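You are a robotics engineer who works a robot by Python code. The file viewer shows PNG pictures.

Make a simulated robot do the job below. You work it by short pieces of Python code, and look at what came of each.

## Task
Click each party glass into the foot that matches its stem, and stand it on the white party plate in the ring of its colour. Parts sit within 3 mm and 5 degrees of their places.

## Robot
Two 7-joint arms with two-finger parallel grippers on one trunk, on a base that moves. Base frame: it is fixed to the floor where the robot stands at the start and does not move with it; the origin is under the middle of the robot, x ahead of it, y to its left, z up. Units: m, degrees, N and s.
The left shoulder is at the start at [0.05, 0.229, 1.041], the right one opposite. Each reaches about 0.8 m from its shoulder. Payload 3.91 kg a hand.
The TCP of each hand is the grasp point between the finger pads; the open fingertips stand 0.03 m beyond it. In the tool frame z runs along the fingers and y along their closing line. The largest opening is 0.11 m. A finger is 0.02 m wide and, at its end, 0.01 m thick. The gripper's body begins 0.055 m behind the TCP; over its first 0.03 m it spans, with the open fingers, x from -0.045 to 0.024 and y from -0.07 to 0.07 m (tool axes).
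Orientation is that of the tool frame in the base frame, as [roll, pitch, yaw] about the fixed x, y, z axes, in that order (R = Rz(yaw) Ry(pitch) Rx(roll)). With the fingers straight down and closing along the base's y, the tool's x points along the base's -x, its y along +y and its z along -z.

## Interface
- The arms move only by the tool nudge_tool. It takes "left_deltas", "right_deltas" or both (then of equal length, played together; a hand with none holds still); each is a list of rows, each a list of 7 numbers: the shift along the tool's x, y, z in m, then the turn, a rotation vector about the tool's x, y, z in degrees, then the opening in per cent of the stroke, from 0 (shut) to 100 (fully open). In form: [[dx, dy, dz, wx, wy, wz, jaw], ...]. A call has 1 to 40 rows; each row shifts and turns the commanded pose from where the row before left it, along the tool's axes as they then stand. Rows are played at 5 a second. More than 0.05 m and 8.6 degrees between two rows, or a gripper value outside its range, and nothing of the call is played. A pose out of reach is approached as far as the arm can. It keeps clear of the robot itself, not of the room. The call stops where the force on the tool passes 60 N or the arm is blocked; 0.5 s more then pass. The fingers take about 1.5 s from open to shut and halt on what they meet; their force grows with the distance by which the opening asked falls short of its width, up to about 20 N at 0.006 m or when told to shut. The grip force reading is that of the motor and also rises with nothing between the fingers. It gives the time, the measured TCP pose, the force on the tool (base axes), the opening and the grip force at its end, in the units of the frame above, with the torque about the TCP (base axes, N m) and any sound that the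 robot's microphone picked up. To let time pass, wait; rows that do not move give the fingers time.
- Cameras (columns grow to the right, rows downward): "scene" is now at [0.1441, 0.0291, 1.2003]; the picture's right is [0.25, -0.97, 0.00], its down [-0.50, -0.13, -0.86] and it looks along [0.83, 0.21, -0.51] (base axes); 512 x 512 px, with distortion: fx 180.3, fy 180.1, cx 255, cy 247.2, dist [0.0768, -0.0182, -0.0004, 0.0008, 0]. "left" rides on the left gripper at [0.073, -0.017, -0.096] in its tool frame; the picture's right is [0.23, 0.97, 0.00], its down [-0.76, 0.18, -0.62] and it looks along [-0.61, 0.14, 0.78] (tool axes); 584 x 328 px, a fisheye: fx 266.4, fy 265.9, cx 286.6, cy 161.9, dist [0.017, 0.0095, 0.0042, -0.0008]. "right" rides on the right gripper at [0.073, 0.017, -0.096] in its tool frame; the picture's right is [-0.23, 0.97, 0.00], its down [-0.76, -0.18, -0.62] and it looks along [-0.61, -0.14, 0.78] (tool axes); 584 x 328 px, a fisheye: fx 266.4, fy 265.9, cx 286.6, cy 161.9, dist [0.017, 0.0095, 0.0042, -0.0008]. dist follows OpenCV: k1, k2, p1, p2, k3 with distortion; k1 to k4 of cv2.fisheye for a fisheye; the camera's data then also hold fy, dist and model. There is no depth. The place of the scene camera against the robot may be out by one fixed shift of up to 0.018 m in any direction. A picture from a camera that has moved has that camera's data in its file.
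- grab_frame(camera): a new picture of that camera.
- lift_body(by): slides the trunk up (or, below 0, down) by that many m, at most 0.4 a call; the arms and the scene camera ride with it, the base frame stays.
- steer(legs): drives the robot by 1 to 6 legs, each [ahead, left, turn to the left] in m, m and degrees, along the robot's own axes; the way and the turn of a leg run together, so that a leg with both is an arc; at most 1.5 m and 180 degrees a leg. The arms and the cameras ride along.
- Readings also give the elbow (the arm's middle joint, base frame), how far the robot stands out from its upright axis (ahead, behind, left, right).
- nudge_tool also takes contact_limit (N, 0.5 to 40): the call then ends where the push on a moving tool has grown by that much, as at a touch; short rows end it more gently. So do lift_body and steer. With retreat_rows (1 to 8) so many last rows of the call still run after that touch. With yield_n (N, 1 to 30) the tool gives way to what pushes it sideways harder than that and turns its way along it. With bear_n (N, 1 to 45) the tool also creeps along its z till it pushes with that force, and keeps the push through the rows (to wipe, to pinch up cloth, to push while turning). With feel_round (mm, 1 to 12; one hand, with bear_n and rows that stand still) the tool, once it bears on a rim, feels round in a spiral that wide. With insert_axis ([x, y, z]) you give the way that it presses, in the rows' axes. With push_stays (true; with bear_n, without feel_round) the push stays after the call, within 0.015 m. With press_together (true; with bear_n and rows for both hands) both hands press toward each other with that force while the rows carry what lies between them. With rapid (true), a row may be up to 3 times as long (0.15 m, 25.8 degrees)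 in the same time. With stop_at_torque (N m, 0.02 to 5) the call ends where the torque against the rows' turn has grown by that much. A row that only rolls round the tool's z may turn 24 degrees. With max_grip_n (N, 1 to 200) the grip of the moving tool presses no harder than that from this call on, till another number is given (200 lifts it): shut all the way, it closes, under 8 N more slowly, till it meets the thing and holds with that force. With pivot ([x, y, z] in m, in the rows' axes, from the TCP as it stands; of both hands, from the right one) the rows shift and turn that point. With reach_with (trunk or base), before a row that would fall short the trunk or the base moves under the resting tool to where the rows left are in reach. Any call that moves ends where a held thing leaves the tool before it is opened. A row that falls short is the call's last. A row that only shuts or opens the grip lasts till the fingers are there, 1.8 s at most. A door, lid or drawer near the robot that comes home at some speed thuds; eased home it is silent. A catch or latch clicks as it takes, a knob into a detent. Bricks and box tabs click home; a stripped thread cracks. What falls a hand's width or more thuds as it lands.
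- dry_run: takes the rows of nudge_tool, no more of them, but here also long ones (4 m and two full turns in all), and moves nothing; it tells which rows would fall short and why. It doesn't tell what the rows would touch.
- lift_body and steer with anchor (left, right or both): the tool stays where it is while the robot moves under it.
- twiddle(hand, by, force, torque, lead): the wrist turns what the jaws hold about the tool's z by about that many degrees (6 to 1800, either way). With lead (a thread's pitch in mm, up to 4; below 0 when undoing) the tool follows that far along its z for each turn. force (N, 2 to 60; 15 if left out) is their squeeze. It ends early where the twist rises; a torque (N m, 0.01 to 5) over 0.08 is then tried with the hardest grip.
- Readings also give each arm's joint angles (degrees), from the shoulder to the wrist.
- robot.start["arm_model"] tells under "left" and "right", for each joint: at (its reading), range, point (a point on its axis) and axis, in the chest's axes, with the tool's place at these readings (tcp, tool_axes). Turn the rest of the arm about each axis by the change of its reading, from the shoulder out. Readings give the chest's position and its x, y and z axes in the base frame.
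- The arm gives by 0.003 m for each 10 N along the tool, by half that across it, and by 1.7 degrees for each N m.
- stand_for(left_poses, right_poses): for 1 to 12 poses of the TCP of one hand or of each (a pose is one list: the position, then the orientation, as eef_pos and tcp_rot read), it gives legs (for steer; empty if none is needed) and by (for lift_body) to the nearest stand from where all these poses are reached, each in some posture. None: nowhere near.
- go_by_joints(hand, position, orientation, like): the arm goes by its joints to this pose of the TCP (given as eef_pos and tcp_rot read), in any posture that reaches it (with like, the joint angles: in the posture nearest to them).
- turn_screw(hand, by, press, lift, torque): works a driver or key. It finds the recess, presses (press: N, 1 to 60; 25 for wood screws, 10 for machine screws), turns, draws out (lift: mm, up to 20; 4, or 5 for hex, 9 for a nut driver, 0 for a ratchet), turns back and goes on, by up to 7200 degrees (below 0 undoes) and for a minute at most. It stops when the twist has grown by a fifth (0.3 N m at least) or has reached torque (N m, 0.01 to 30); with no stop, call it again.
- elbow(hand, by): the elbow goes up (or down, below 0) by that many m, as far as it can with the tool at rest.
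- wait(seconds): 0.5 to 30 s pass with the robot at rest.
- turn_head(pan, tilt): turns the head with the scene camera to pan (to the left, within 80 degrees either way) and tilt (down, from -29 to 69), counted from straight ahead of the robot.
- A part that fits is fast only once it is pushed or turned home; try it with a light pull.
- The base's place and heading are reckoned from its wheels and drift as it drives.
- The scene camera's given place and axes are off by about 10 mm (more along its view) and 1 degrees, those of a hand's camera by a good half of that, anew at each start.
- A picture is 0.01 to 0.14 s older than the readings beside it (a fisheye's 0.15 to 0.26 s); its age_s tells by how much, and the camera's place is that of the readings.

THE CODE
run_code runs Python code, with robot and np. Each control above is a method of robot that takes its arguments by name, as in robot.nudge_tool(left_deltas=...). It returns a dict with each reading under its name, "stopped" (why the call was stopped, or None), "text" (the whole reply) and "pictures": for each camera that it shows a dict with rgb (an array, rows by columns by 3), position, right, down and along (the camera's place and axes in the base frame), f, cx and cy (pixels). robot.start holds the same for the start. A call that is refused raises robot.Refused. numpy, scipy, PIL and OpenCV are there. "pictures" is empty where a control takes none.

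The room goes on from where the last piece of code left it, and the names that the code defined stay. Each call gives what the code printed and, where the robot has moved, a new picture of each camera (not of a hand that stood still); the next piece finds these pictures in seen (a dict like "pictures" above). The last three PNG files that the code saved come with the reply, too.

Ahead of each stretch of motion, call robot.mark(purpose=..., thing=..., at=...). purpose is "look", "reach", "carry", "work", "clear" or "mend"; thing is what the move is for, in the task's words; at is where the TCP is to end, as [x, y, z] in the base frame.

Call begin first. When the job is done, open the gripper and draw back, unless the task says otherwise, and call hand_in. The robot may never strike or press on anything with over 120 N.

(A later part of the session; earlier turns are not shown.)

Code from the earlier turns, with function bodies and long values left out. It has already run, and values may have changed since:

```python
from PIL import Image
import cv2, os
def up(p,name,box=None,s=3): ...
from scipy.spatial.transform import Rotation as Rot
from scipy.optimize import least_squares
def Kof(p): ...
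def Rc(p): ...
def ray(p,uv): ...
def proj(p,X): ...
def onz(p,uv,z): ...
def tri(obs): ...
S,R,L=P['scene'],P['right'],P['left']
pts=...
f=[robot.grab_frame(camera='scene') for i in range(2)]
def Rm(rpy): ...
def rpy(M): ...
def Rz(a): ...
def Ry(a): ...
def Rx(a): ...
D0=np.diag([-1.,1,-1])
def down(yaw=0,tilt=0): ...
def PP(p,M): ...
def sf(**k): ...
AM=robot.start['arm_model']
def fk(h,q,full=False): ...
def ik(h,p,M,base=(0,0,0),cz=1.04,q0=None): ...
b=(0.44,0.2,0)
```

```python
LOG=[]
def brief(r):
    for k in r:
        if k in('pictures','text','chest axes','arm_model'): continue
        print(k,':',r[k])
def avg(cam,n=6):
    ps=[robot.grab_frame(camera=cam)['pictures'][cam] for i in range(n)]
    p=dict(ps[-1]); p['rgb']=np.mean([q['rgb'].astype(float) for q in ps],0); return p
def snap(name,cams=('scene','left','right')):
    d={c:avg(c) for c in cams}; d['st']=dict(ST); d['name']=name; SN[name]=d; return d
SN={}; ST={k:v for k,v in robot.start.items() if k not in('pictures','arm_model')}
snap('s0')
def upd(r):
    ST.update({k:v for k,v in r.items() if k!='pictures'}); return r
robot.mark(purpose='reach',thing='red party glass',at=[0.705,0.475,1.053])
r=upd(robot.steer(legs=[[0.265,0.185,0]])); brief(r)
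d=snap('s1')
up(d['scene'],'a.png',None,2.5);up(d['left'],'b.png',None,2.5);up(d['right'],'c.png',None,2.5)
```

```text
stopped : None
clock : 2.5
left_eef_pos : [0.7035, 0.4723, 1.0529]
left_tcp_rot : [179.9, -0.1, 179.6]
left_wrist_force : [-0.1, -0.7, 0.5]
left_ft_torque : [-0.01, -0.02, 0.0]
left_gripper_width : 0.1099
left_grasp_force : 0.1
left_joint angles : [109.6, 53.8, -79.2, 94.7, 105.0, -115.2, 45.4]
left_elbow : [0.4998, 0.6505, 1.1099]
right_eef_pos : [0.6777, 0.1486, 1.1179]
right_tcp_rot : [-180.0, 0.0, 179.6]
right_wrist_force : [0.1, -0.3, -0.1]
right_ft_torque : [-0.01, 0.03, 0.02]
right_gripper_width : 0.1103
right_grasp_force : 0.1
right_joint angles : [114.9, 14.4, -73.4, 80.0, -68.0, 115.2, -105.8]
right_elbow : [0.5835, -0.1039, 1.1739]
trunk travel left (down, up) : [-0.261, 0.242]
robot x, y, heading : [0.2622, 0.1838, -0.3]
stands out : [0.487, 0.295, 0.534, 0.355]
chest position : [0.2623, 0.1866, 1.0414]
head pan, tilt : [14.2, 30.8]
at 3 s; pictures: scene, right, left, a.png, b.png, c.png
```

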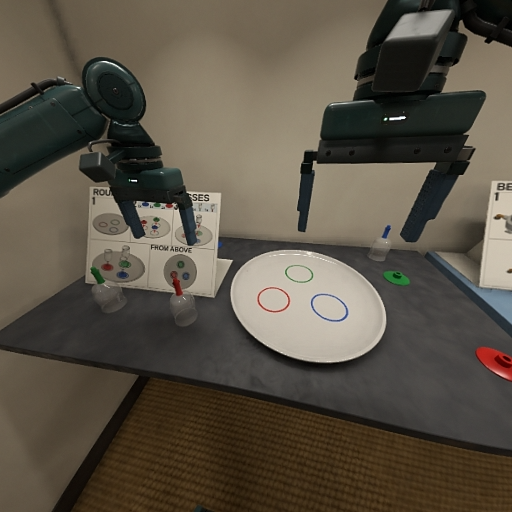

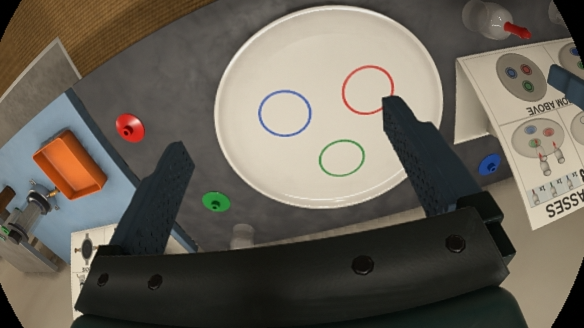

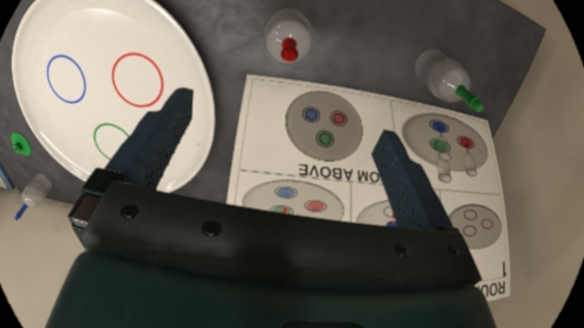

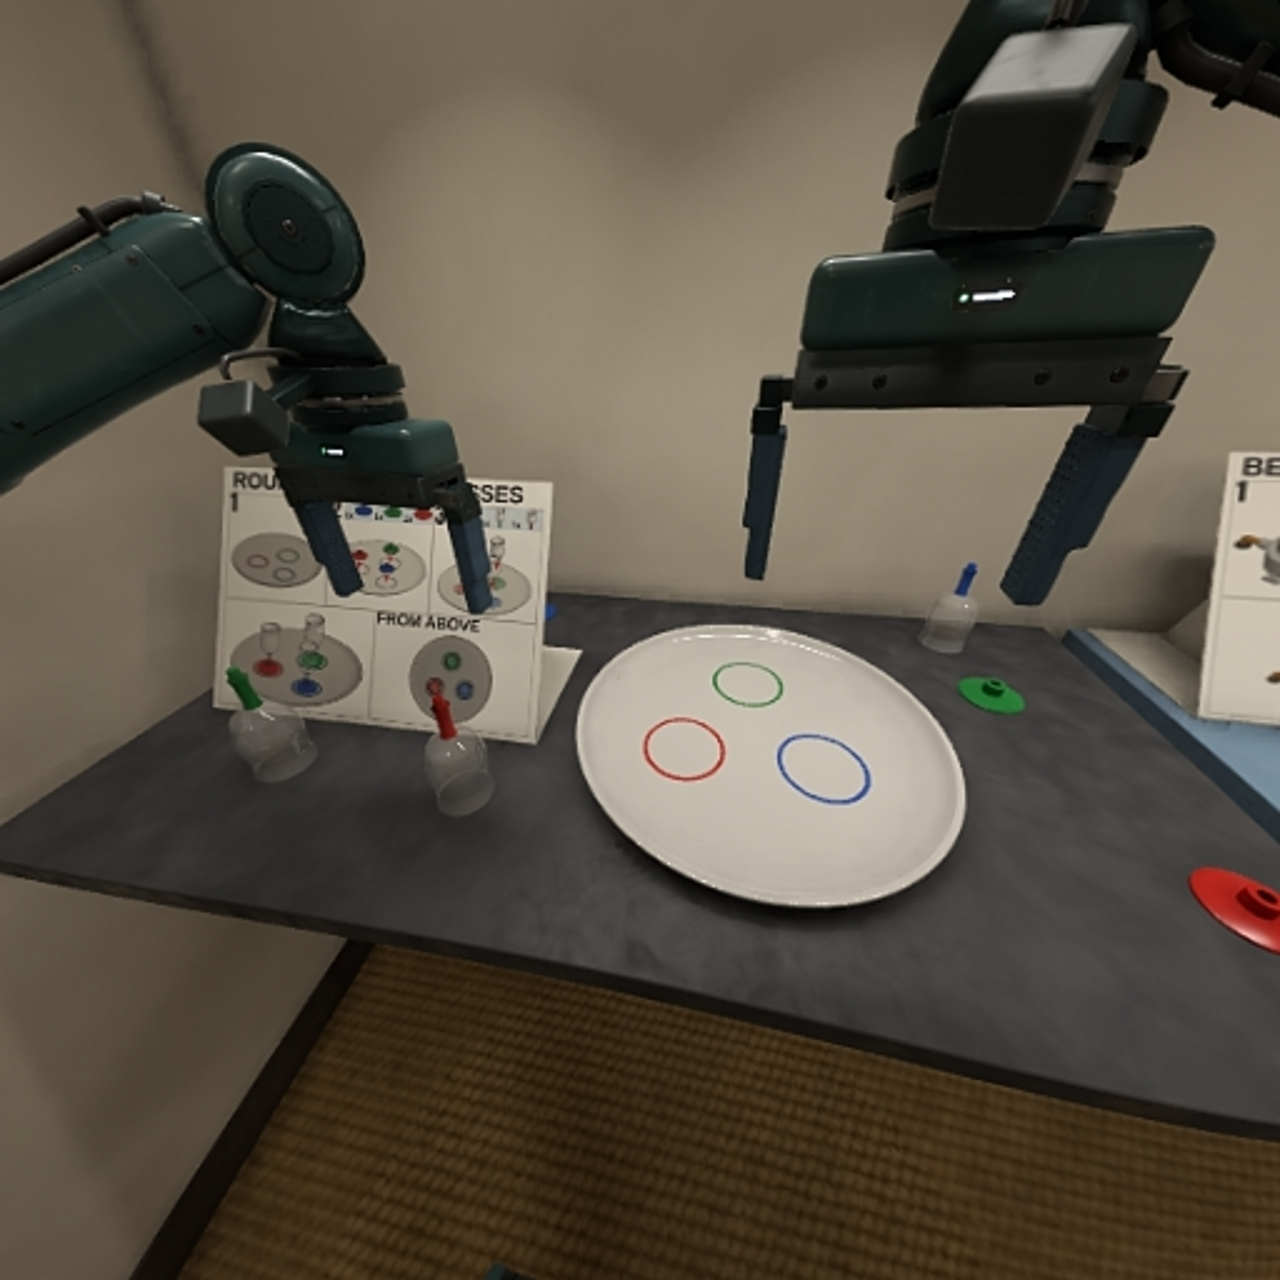

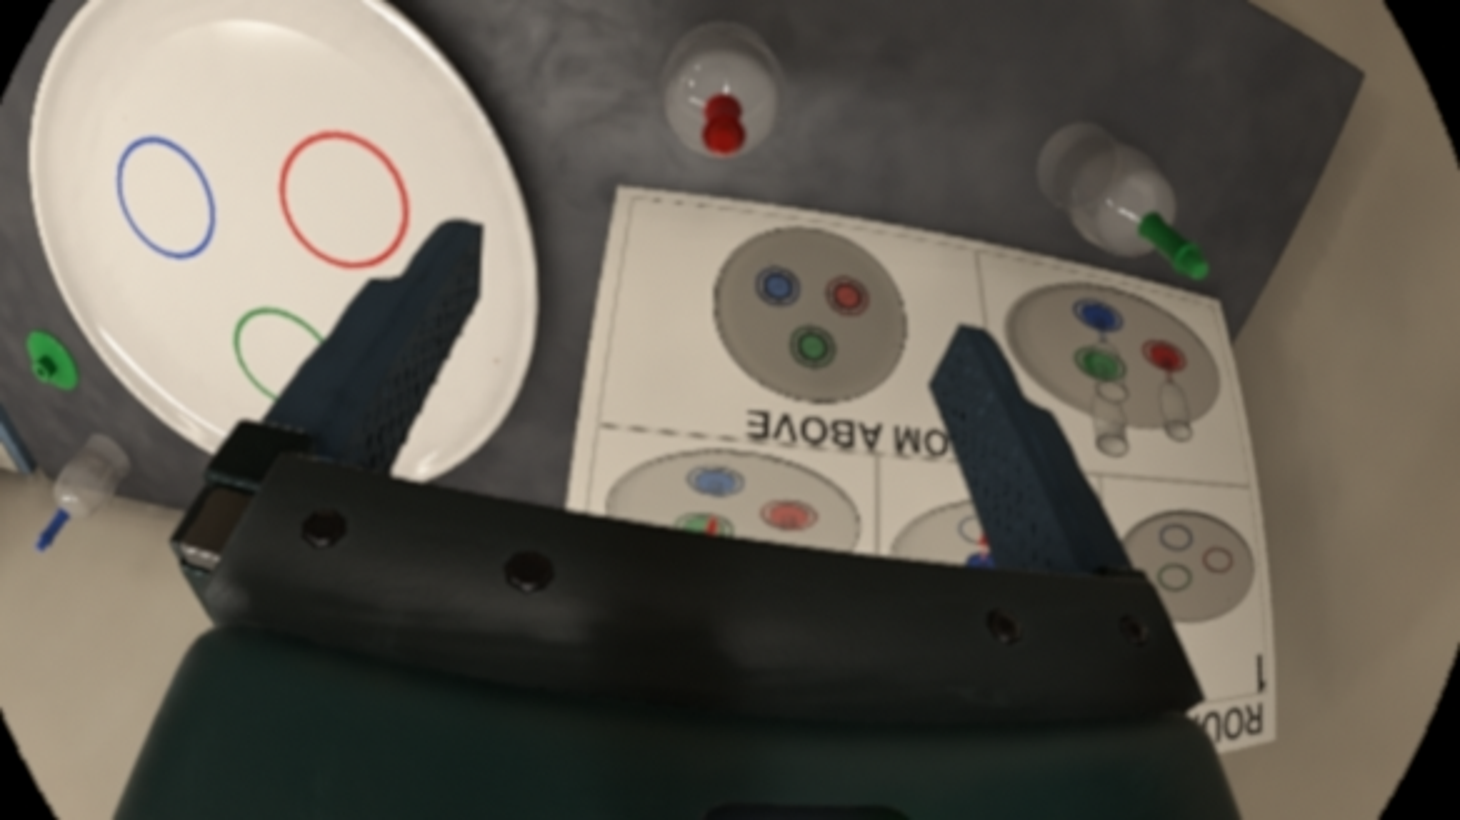

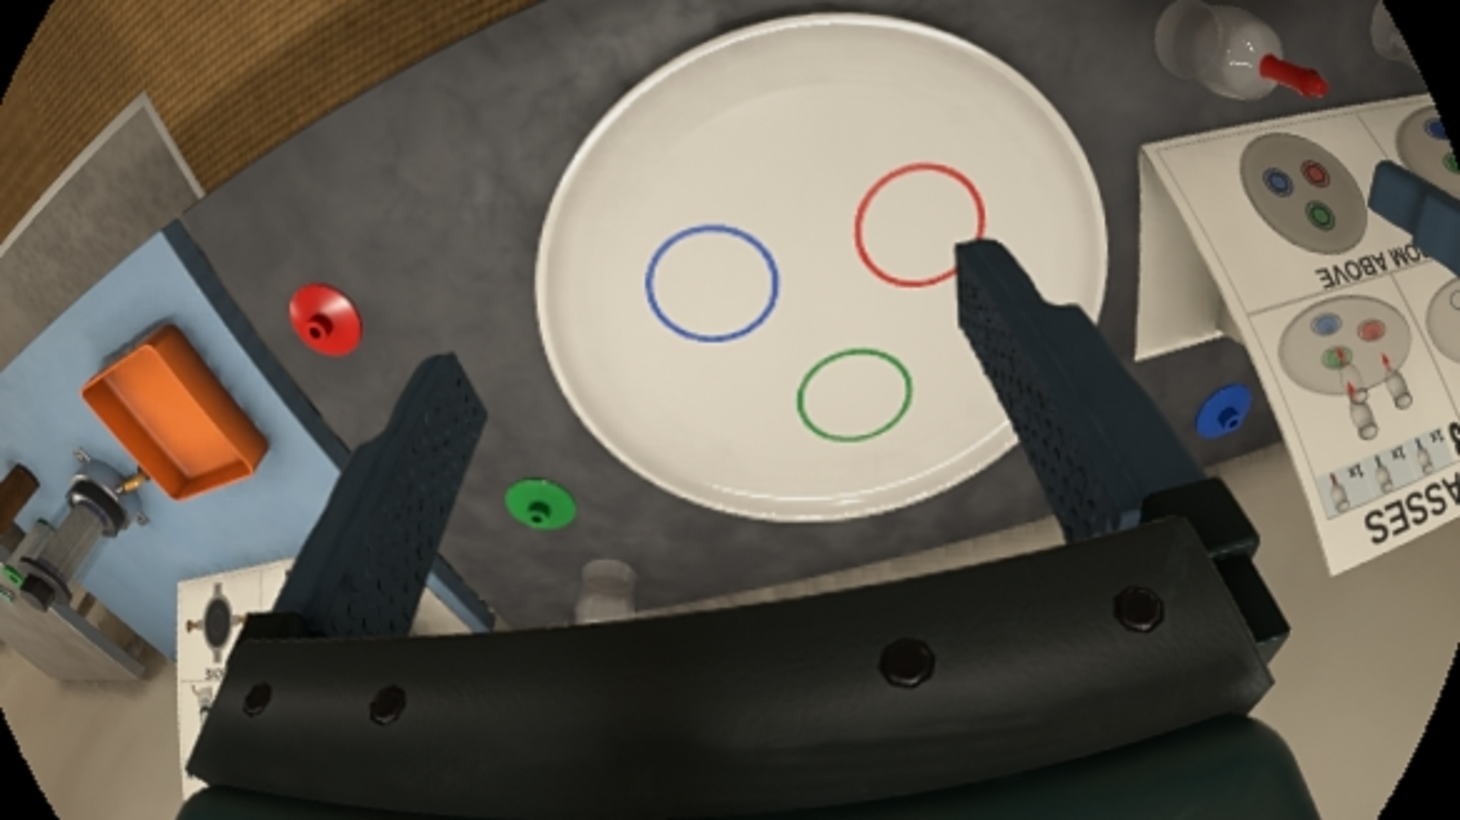

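```python
from PIL import ImageDraw
def crop(p,box,s=10,gain=1.0,gamma=1.0,marks=None,lines=None,grid=10):
    a=np.clip(255*(np.asarray(p['rgb'],float)*gain/255)**gamma,0,255).astype(np.uint8)
    im=Image.fromarray(a).crop(box); im=im.resize((im.width*s,im.height*s),Image.BICUBIC)
    dr=ImageDraw.Draw(im)
    T=lambda u,v:((u-box[0]+.5)*s,(v-box[1]+.5)*s)
    for u in range(-(-box[0]//grid)*grid,box[2],grid):
        x=T(u,0)[0]; dr.line([x,0,x,8],fill=(255,255,0)); dr.text((x+2,8),str(u),fill=(255,255,0))
        for v in range(-(-box[1]//grid)*grid,box[3],grid):
            y=T(u,v)[1]; dr.point([(x,y),(x+1,y),(x,y+1),(x-1,y),(x,y-1)],fill=(255,255,0))
    for v in range(-(-box[1]//grid)*grid,box[3],grid):
        y=T(0,v)[1]; dr.line([0,y,8,y],fill=(255,255,0)); dr.text((10,y-5),str(v),fill=(255,255,0))
    if marks is not None:
        for u,v in np.reshape(marks,(-1,2)):
            x,y=T(u,v); dr.line([x-4,y,x+4,y],fill=(0,255,255)); dr.line([x,y-4,x,y+4],fill=(0,255,255))
    for l in (lines or []):
        dr.line([T(u,v) for u,v in l],fill=(0,255,255))
    return im
def sheet(ims,name):
    W=sum(i.width for i in ims)+5*len(ims);H=max(i.height for i in ims)
    o=Image.new('RGB',(W,H)); x=0
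    for i in ims: o.paste(i,(x,0)); x+=i.width+5
    o.save(name)
sheet([crop(d['scene'],(160,270,205,332),13,1.6),crop(d['left'],(258,2,320,68),12,1.6)],'a.png')
sheet([crop(d['right'],(455,0,540,50),10,1.6),crop(d['left'],(410,45,490,118),9,1.6)],'b.png')
sheet([crop(d['scene'],(470,340,512,385),12,1.3),crop(d['right'],(110,108,150,148),12,1.3),crop(d['scene'],(360,220,415,290),10,1.3)],'c.png')
```

```text
at 3 s; pictures: a.png, b.png, c.png
```

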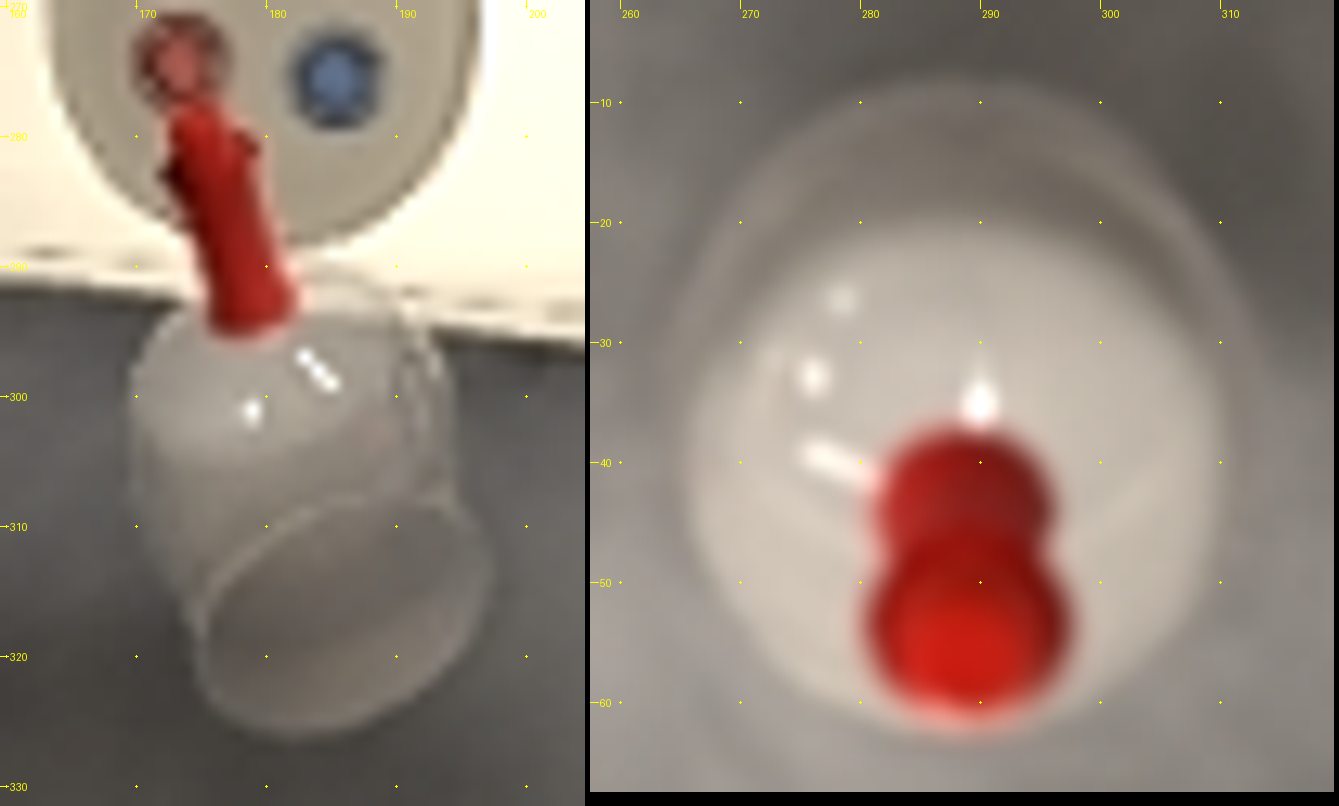

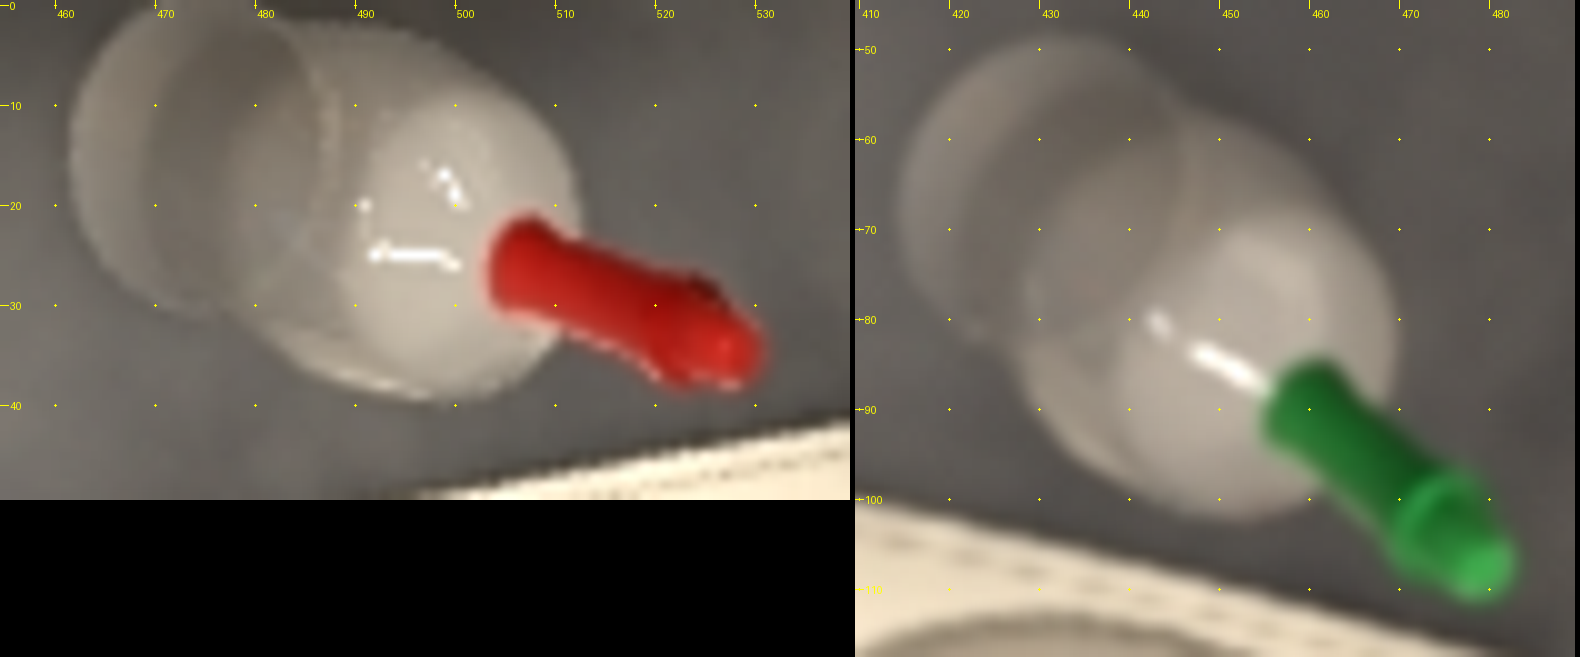

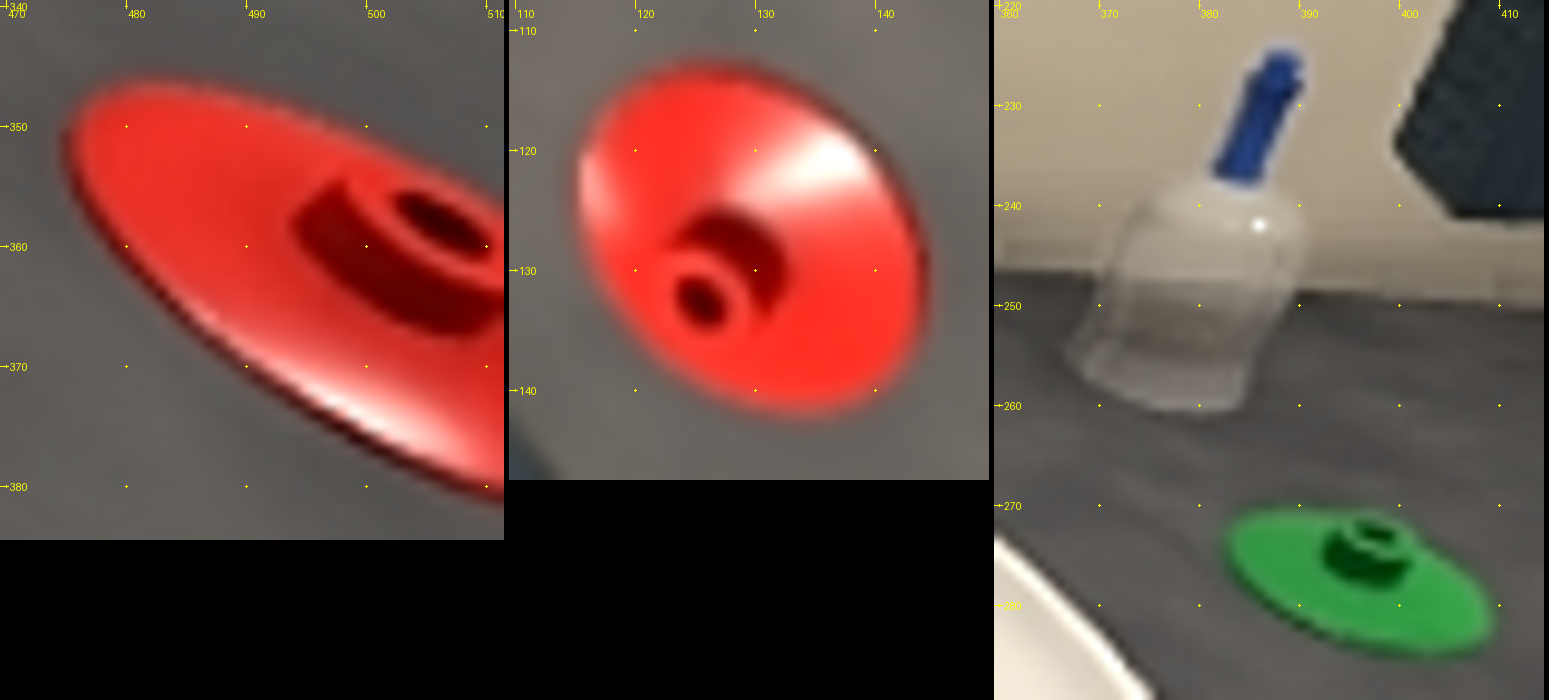

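```python
from scipy.ndimage import map_coordinates, label, gaussian_filter
def orth(M):
    u,s,v=np.linalg.svd(M); return u@v
def colscore(a,c):
    a=np.asarray(a,float); w=np.array([1.0,0.94,0.85]); a=a/w
    r,g,b=a[...,0],a[...,1],a[...,2]
    return {'red':r-(g+b)/2,'green':g-(r+b)/2,'blue':b-(r+g)/2}[c]
def ringpts(p,c,seed,rad):
    s=colscore(p['rgb'],c); u0,v0=seed
    yy,xx=np.mgrid[:s.shape[0],:s.shape[1]]
    m=(s>16)&(np.hypot(xx-u0,yy-v0)<rad)&(np.asarray(p['rgb']).max(2)>110)
    pts=np.c_[xx[m],yy[m]].astype(np.float32)
    (cx,cy),(a,b),an=cv2.fitEllipse(pts); an=np.radians(an); out=[]
    g=np.asarray(p['rgb'],float).mean(2)
    Q=np.array([[np.cos(an),-np.sin(an)],[np.sin(an),np.cos(an)]])
    for t in np.linspace(0,2*np.pi,48,endpoint=False):
        q=Q@[a/2*np.cos(t),b/2*np.sin(t)]+[cx,cy]; n=Q@[np.cos(t)/a,np.sin(t)/b]; n/=np.linalg.norm(n)
        k=np.linspace(-4,4,33); pr=map_coordinates(g,[q[1]+k*n[1],q[0]+k*n[0]],order=1)
        if min(pr[0],pr[-1])<140 or abs(pr[0]-pr[-1])>15: continue
        w=np.clip((pr[0]+pr[-1])/2-pr,0,None)
        if w.max()<15: continue
        w=np.clip(w-0.25*w.max(),0,None); out.append(q+n*(w@k/w.sum()))
    return np.array(out)
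RING=[]
for sn,cam,c,seed,rad in [('s1','scene','red',(274,299),22),('s1','scene','blue',(330,307),25),('s1','scene','green',(299,273),20),
  ('s1','right','red',(368,90),32),('s1','right','blue',(285,113),32),('s1','right','green',(342,158),30),
  ('s1','left','red',(138,80),35),('s1','left','blue',(66,79),32),('s1','left','green',(113,143),30),
  ('s0','scene','red',(243,246),15),('s0','scene','blue',(277.6,249),15),('s0','right','blue',(388,197),25)]:
    q=ringpts(SN[sn][cam],c,seed,rad); RING.append((sn,cam,c,q)); X=onz(SN[sn][cam],q,0.80); print(sn,cam,c,len(q),X.mean(0),np.linalg.norm(X-X.mean(0),axis=1).mean())
s0,s1=SN['s0'],SN['s1']
def cc(p,u,v,h=12,s=12,g=1.3,**k): return crop(p,(int(u-h),int(v-h),int(u+h),int(v+h)),s,g,grid=5,**k)
sheet([cc(s1['scene'],221,193),cc(s1['right'],533,229),cc(s1['scene'],214,296),cc(s1['right'],456,58),cc(s1['left'],247,74)],'a.png')
sheet([cc(s1['right'],216,204),cc(s1['left'],19,145),cc(s1['left'],20,214),cc(s1['right'],491,166),cc(s1['scene'],96,273)],'b.png')
sheet([cc(s1['scene'],86,282),cc(s1['left'],487,119),cc(s1['scene'],90,187),cc(s1['left'],509,295),cc(s1['scene'],231,260)],'c.png')
```

```text
s1 scene red 48 [0.785  0.2532 0.8   ] 0.044849804495657175
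s1 scene blue 48 [0.7959 0.1013 0.8   ] 0.045248988478565906
s1 scene green 48 [0.9236 0.1856 0.8   ] 0.04527856979102377
s1 right red 41 [0.7992 0.2546 0.8   ] 0.04328279102703874
s1 right blue 48 [0.8184 0.1106 0.8   ] 0.044406065850387276
s1 right green 48 [0.9409 0.1974 0.8   ] 0.044375639911062914
s1 left red 48 [0.7982 0.2632 0.8   ] 0.04325287946670727
s1 left blue 48 [0.8103 0.1161 0.8   ] 0.04338386546886432
s1 left green 28 [0.915  0.1826 0.8   ] 0.034306201423270635
s0 scene red 46 [0.7948 0.251  0.8   ] 0.04507110334875885
s0 scene blue 48 [0.809  0.0998 0.8   ] 0.04536387735936114
s0 right blue 48 [0.8215 0.115  0.8   ] 0.04448082965912819
at 3 s; pictures: a.png, b.png, c.png
```

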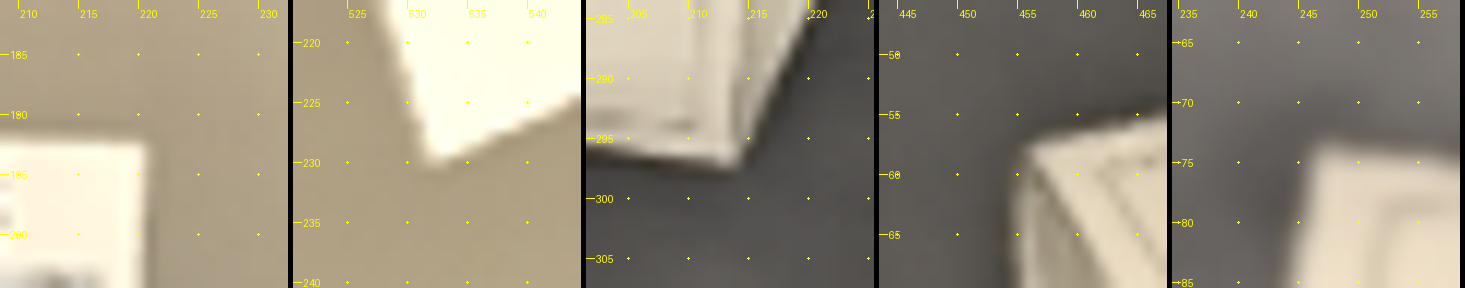

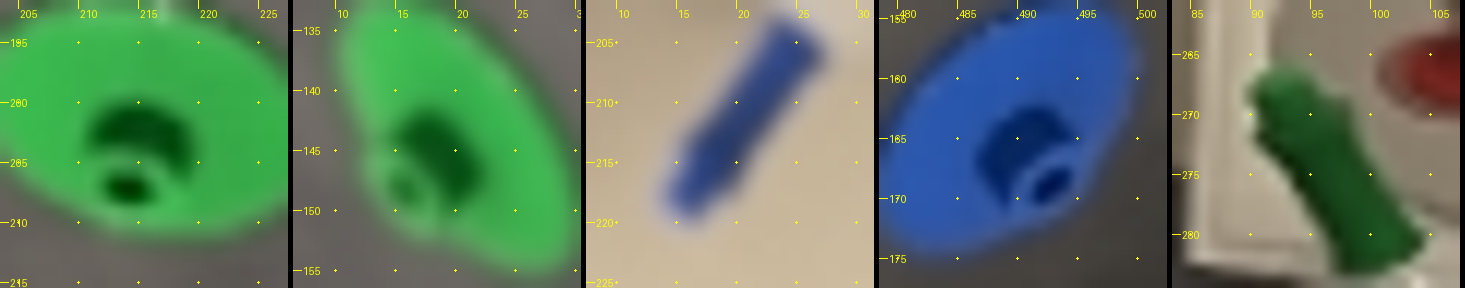

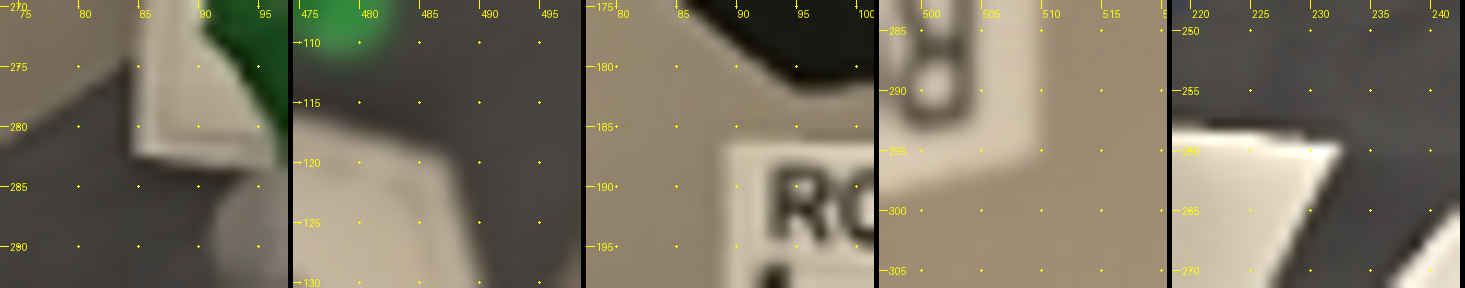

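```python
def tcp(st,h): return np.array(st[h+'_eef_pos']),Rm(st[h+'_tcp_rot'])
def fingl(st,h):
    p,M=tcp(st,h); w=st[h+'_gripper_width']/2; out=[]
    for s in (1,-1):
        out.append(np.array([[.01,s*w,-.03],[.01,s*w,0],[.01,s*w,.03],[-.01,s*w,.03],[-.01,s*w,0],[-.01,s*w,-.03]])@M.T+p)
        out.append(np.array([[.01,s*w,.03],[.01,s*(w+.01),.03],[-.01,s*(w+.01),.03],[-.01,s*w,.03]])@M.T+p)
    return out
def fl(p,st): return [proj(p,l) for h in('left','right') for l in fingl(st,h)]
st=s1['st']
sheet([cc(s1['scene'],u,v,20,10,2.0,lines=fl(s1['scene'],st)) for u,v in [(137,228),(190,235),(303,222),(412,228)]],'a.png')
sheet([cc(s1['left'],u,v,36,10,2.0,lines=fl(s1['left'],st)) for u,v in [(175,115),(392,155)]],'b.png')
sheet([cc(s1['right'],u,v,30,9,2.0,lines=fl(s1['right'],st)) for u,v in [(175,163),(400,118),(554,80)]],'c.png')
```

```text
at 3 s; pictures: a.png, b.png, c.png
```

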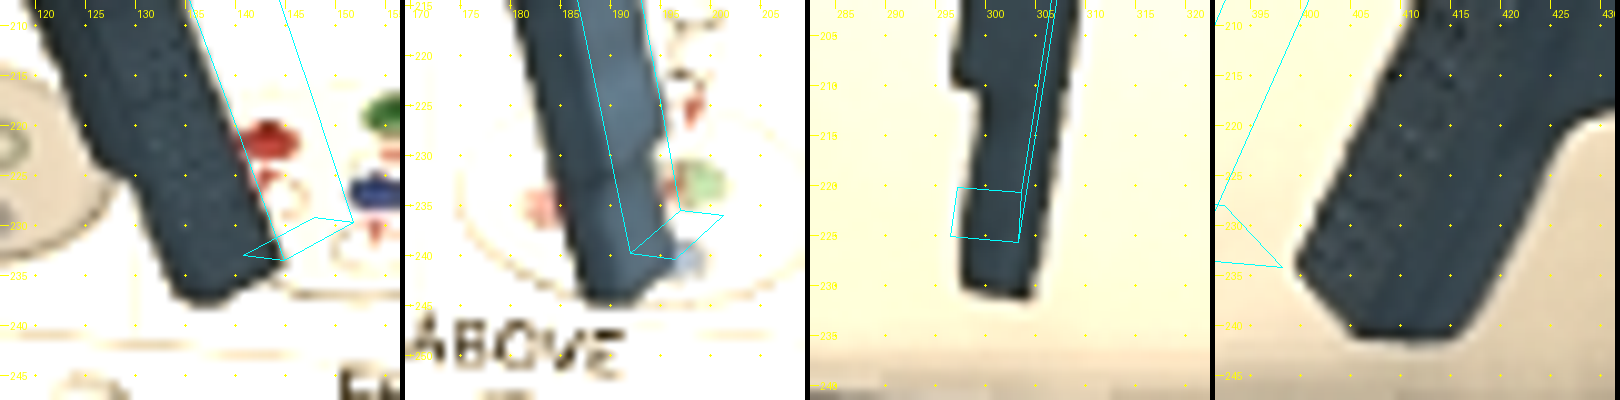

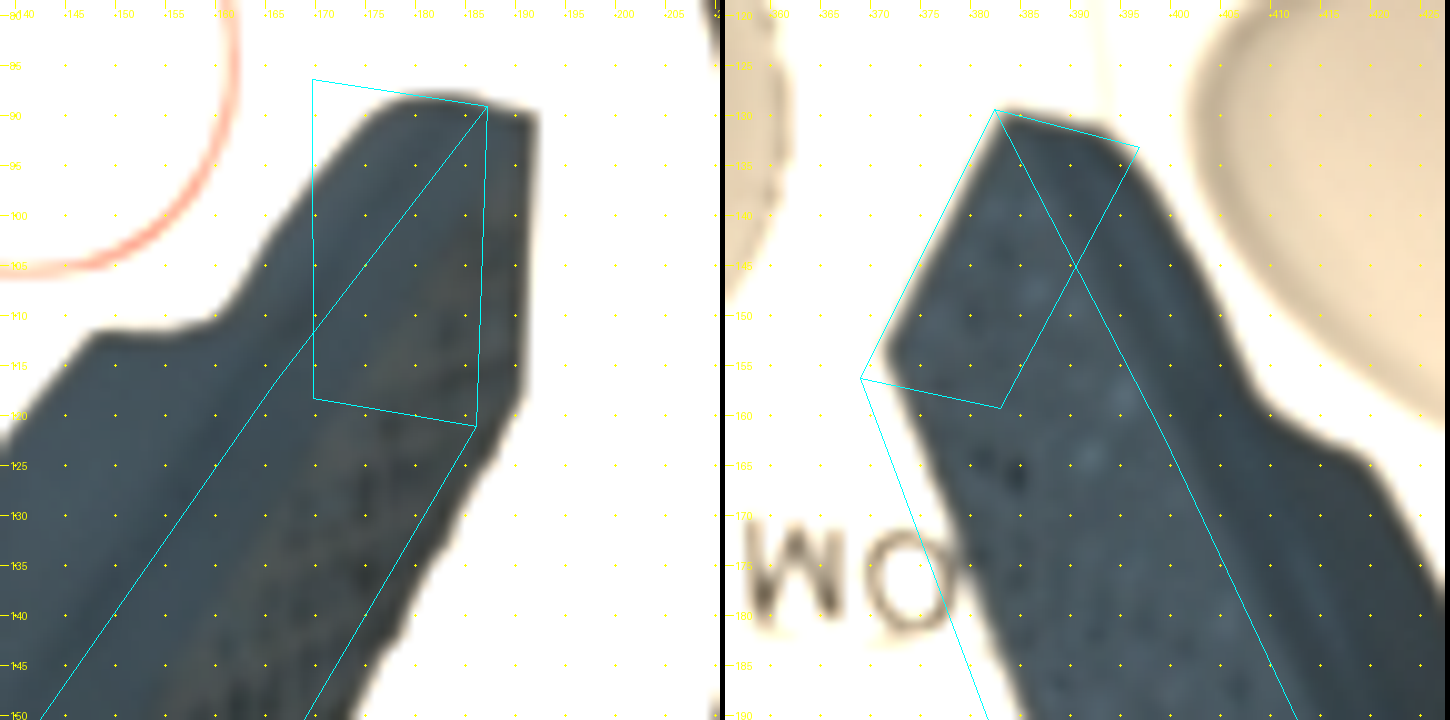

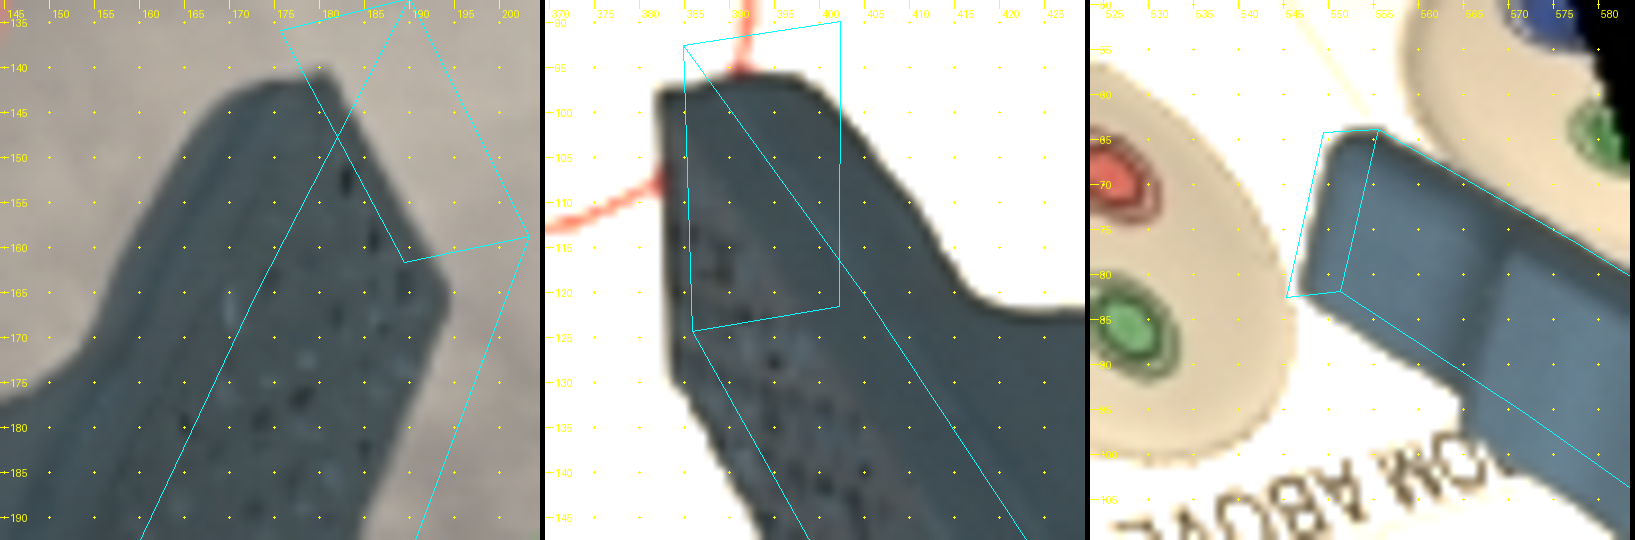

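```python
def blob(p,c,u,v,r=5):
    s=colscore(p['rgb'],c)
    for i in range(3):
        yy,xx=np.mgrid[:s.shape[0],:s.shape[1]]; m=np.hypot(xx-u,yy-v)<r
        w=np.clip(s-0.4*s[m].max(),0,None)*m; u=(w*xx).sum()/w.sum(); v=(w*yy).sum()/w.sum()
    return (u,v)
OBS=[] # (snap,cam,name,uv,sigma)
def ob(sn,name,sig=0.5,**k):
    for c,uv in k.items(): OBS.append((sn,c,name,np.array(uv,float),sig))
ob('s1','cardTR',scene=(220.8,192.3),right=(532.0,230.5))
ob('s1','cardBR',scene=(214.2,297.6),right=(455.6,57.6),left=(246.4,73.4))
ob('s1','cardBL',scene=(84.5,282.5),left=(487.5,119.7))
ob('s1','cardTL',scene=(88.8,186.4),left=(509.9,296.0))
ob('s1','gsock',scene=(397.4,273.0),right=(214.2,207.2),left=(15.7,148.2))
ob('s1','rsock',scene=(506.3,358.3),right=(125.5,132.6))
ob('s1','rpin',0.7,scene=(174.6,278.5),right=(527.6,34.6),left=(288.8,56.3))
ob('s1','gpin',0.7,scene=(92.7,267.4),left=(479.4,108.0))
ob('s1','bpin',0.8,scene=(388.6,224.6),left=(15.7,219.2))
for c,a,b_,e in [('blue',(185.3,276),(510.5,72.5),(310.5,114)),('green',(180.5,264),(528,86),(325,138.5)),('red',None,(526,69),(338.5,118))]:
    k=dict(right=blob(s1['right'],c,*b_,8),left=blob(s1['left'],c,*e,11))
    if a: k['scene']=blob(s1['scene'],c,*a,6)
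    ob('s1','dot'+c,0.3,**k)
ob('s0','cardTR',0.7,scene=(207.8,173.6),right=(540.3,276))
ob('s0','cardBR',0.7,scene=(203.3,245),right=(504,156),left=(314,214))
for c,a in [('blue',(538.6,166.4)),('green',(548.2,176.6)),('red',(548.5,162.6))][:2]: ob('s0','dot'+c,0.4,right=blob(s0['right'],c,*a,5))
FING=[]
def fo(sn,cam,h,l):
    for sx,sy,uv in l: FING.append((sn,cam,h,sx,sy,np.array(uv,float)))
fo('s1','left','left',[(1,-1,(192.3,89.8)),(-1,-1,(191.0,118.3)),(1,1,(383.0,129.2)),(-1,1,(371.2,153.5))])
fo('s1','right','right',[(1,-1,(181.0,140.3)),(-1,-1,(194.8,165.3)),(1,1,(381.7,97.4)),(-1,1,(383.4,129.3))])
fo('s1','scene','left',[(1,1,(137.8,238.5)),(-1,1,(144.8,234.3)),(1,-1,(187.0,244.8))])
fo('s1','scene','right',[(1,1,(305.0,231.6)),(1,-1,(405.2,241.4)),(-1,-1,(399.2,234.0))])
fo('s1','right','left',[(1,-1,(556,63.8))])
STAND={'s0':'A','s1':'B'}
V={}; PR={}
def var(n,x0,sig=None):
    if n not in V:
        V[n]=np.atleast_1d(np.array(x0,float))
        if sig is not None: PR[n]=(V[n].copy(),np.array(sig,float)*np.ones(len(V[n])))
for c in('scene','left','right'):
    var('c_'+c,np.zeros(6),[.012]*3+[.017]*3 if c=='scene' else [.005]*3+[.01]*3); var('k_'+c,np.zeros(3),[.004,.004,.004])
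var('stA',np.zeros(3),[.006,.006,.006]); var('fing',[.0092,0,.03],[.001,.0005,.001])
var('ringz',0.8);var('ringr',.044)
for c,x in dict(red=(.8,.26),blue=(.81,.11),green=(.94,.2)).items(): var('ring'+c,x)
def rv(x): return cv2.Rodrigues(np.array(x,float))[0]
def standT(sn,v):
    k='st'+STAND[sn]
    if k not in v: return np.eye(3),np.zeros(3)
    a=v[k]; Q=rv([0,0,a[2]]); o=np.r_[SN[sn]['st']['chest position'][:2],0]
    return Q,o-Q@o+[a[0],a[1],0]
def cam(sn,c,v=None):
    v=V if v is None else v
    p=dict(SN[sn][c]); M=orth(Rc(p)); x=v['c_'+c]; k=v['k_'+c]
    n=v.get('n_'+sn+c)
    if n is not None: x=x+n
    o=p['position']+M@x[:3]; M=M@rv(x[3:]); Q,t=standT(sn,v); o=Q@o+t; M=Q@M
    p.update(position=o,right=M[:,0],down=M[:,1],along=M[:,2],f=p['f']*(1+k[0]),fy=p['fy']*(1+k[0]),cx=p['cx']+k[1]*250,cy=p['cy']+k[2]*250)
    return p
EXTRA=[]
def resid(v,rep=False):
    C={}
    def cm(sn,c):
        if (sn,c) not in C: C[sn,c]=cam(sn,c,v)
        return C[sn,c]
    out=[]
    for sn,c,n,uv,sg in OBS:
        e=proj(cm(sn,c),v['p_'+n])-uv; out.append(e/sg)
        if rep and np.abs(e).max()>rep: print(sn,c,n,e.round(2))
    for sn,c,h,sx,sy,uv in FING:
        st=SN[sn]['st']; p,M=tcp(st,h); f=v['fing']; Q,t=standT(sn,v)
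        e=proj(cm(sn,c),Q@(p+M@[sx*f[0],sy*(st[h+'_gripper_width']/2+f[1]),f[2]])+t)-uv; out.append(e/0.6)
        if rep and np.abs(e).max()>rep: print('fing',sn,c,h,sx,sy,e.round(2))
    for sn,c,col,q in RING:
        p=cm(sn,c); X=onz(p,q,v['ringz'][0]); e=np.linalg.norm(X[:,:2]-v['ring'+col],axis=1)-v['ringr'][0]
        e=e/np.linalg.norm(X-p['position'],axis=1)*p['f']*np.sqrt(abs(ray(p,q[0])[2])); out.append(e/0.7)
        if rep and np.sqrt((e**2).mean())>rep/3: print('ring',sn,c,col,np.sqrt((e**2).mean()).round(2))
    for f in EXTRA: out.append(f(v,cm,rep))
    for n,(m,s) in PR.items(): out.append((v[n]-m)/s)
    return np.concatenate(out)
def solve(rep=0.8,show=None):
    for n in set(o[2] for o in OBS):
        if 'p_'+n not in V: var('p_'+n,tri([(cam(o[0],o[1]),o[3]) for o in OBS if o[2]==n])[0])
    for sn,c in set((o[0],o[1]) for o in OBS+RING): var('n_'+sn+c,np.zeros(6),[.0003]*3+[.001]*3)
    names=list(V); idx=np.cumsum([0]+[len(V[n]) for n in names])
    un=lambda x:{n:x[idx[i]:idx[i+1]] for i,n in enumerate(names)}
    r=least_squares(lambda x:resid(un(x)),np.concatenate([V[n] for n in names]),loss='soft_l1',f_scale=2,x_scale=.005,max_nfev=15)
    V.update(un(r.x.copy())); sd=un(np.sqrt(np.diag(np.linalg.pinv(r.jac.T@r.jac))))
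    resid(V,rep); print('cost',r.cost)
    for n in names:
        if not n.startswith('n_') and (show is None or any(n.startswith(s) for s in show)): print(n,V[n],'+-',sd[n])
solve()
```

```text
s1 scene cardTL [-0.8   0.24]
s1 scene rsock [-0.45  0.89]
s1 right rsock [-0.63 -2.38]
fing s1 right right -1 1 [-0.25 -0.89]
cost 32.58412538622305
c_scene [ 0.0104 -0.0143  0.0268 -0.0091 -0.0245  0.0028] +- [0.0014 0.0013 0.0015 0.0046 0.0034 0.002 ]
k_scene [-0.0014 -0.0006 -0.0014] +- [0.0033 0.002  0.0029]
c_left [-0.0025 -0.001  -0.0052 -0.0089  0.0035 -0.0011] +- [0.0006 0.0009 0.0014 0.005  0.004  0.0021]
k_left [ 0.003  -0.0009 -0.0068] +- [0.0027 0.0038 0.0049]
c_right [ 0.0044 -0.0043  0.0032  0.004  -0.005   0.0071] +- [0.0006 0.0008 0.0012 0.0046 0.0042 0.0018]
k_right [ 0.0013  0.001  -0.0059] +- [0.0028 0.0037 0.0042]
stA [0.0005 0.0013 0.0008] +- [0.0016 0.0023 0.0026]
fing [0.0095 0.0008 0.0303] +- [0.0002 0.0003 0.001 ]
ringz [0.8025] +- [0.0017]
ringr [0.0436] +- [0.0002]
ringred [0.8033 0.2613] +- [0.0012 0.0007]
ringblue [0.8157 0.114 ] +- [0.0014 0.001 ]
ringgreen [0.9369 0.1983] +- [0.0018 0.001 ]
p_cardBL [0.7327 0.8518 0.8007] +- [0.0028 0.0072 0.0058]
p_bpin [ 1.1202 -0.0753  0.9229] +- [0.0067 0.0051 0.0038]
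p_gsock [ 0.9969 -0.0966  0.8155] +- [0.0038 0.0032 0.0033]
p_dotblue [0.7858 0.5224 0.8484] +- [0.0012 0.0009 0.0019]
p_gpin [0.6864 0.688  0.9253] +- [0.0017 0.0044 0.0041]
p_cardTR [0.9158 0.4413 1.064 ] +- [0.0042 0.0032 0.0022]
p_rpin [0.6945 0.4713 0.9247] +- [0.0008 0.0007 0.0019]
p_dotgreen [0.8004 0.5424 0.8767] +- [0.0013 0.001  0.0019]
p_rsock [ 0.7563 -0.1882  0.8182] +- [0.007  0.0093 0.0089]
p_cardBR [0.767  0.4288 0.801 ] +- [0.0012 0.0008 0.0021]
p_cardTL [0.9627 0.9867 1.0354] +- [0.0449 0.0697 0.0151]
p_dotred [0.7829 0.5599 0.848 ] +- [0.0014 0.0012 0.0023]
at 3 s; pictures: none, as the robot has not moved
```

```python
OBS[:]=[(a,b,c,e,(3 if (b,c)==('scene','rsock') else f)) for a,b,c,e,f in OBS if c!='cardTL']; V.pop('p_cardTL')
def circ(c,r,ax=(0,0,1),n=40):
    ax=np.array(ax,float);ax/=np.linalg.norm(ax);u=np.cross(ax,[.3,.5,.1]);u/=np.linalg.norm(u);w=np.cross(ax,u)
    t=np.linspace(0,2*np.pi,n)[:,None]; return np.array(c)+r*(np.cos(t)*u+np.sin(t)*w)
prof=np.array([(0,.029),(.01,.0265),(.02,.0265),(.04,.028),(.055,.0265),(.068,.021),(.078,.008),(.085,.0063),(.11,.006),(.114,.0075),(.1145,.0045),(.125,.0045)])
def outline(p,mouth,ax,pr=None):
    pr=prof if pr is None else pr
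    ax=np.array(ax,float); s=8; uv=[proj(p,circ(np.array(mouth)+ax*h,r,ax)) for h,r in pr]
    lo=np.floor(np.vstack(uv).min(0))-2; hi=np.vstack(uv).max(0)+2
    im=np.zeros((int((hi[1]-lo[1])*s),int((hi[0]-lo[0])*s)),np.uint8)
    for a,b in zip(uv,uv[1:]): cv2.fillConvexPoly(im,cv2.convexHull(np.round((np.vstack([a,b])-lo)*s).astype(np.int32)),255)
    c=max(cv2.findContours(im,0,1)[0],key=len)[:,0]/s+lo
    return [c,uv[0],uv[-1]]
g=np.r_[V['p_rpin'][:2],0.80]; g2=np.r_[V['p_gpin'][:2],0.80]; g3=np.r_[V['p_bpin'][:2],0.80]; Z=np.array([0,0,1.])
def ov(sn,c,box,s,gain,m,ax=Z): 
    p=cam(sn,c); return crop(p,box,s,gain,lines=outline(p,m,ax))
sheet([ov('s1','scene',(160,270,205,332),13,1.6,g),ov('s1','left',(258,2,320,68),12,1.6,g)],'a.png')
sheet([ov('s1','right',(455,0,540,50),10,1.6,g),ov('s1','left',(410,45,490,118),9,1.6,g2)],'b.png')
sheet([ov('s1','scene',(360,220,395,265),12,1.6,g3),ov('s0','right',(510,112,565,168),10,1.4,g),ov('s1','scene',(85,262,132,317),11,1.6,g2)],'c.png')
```

```text
at 3 s; pictures: a.png, b.png, c.png
```

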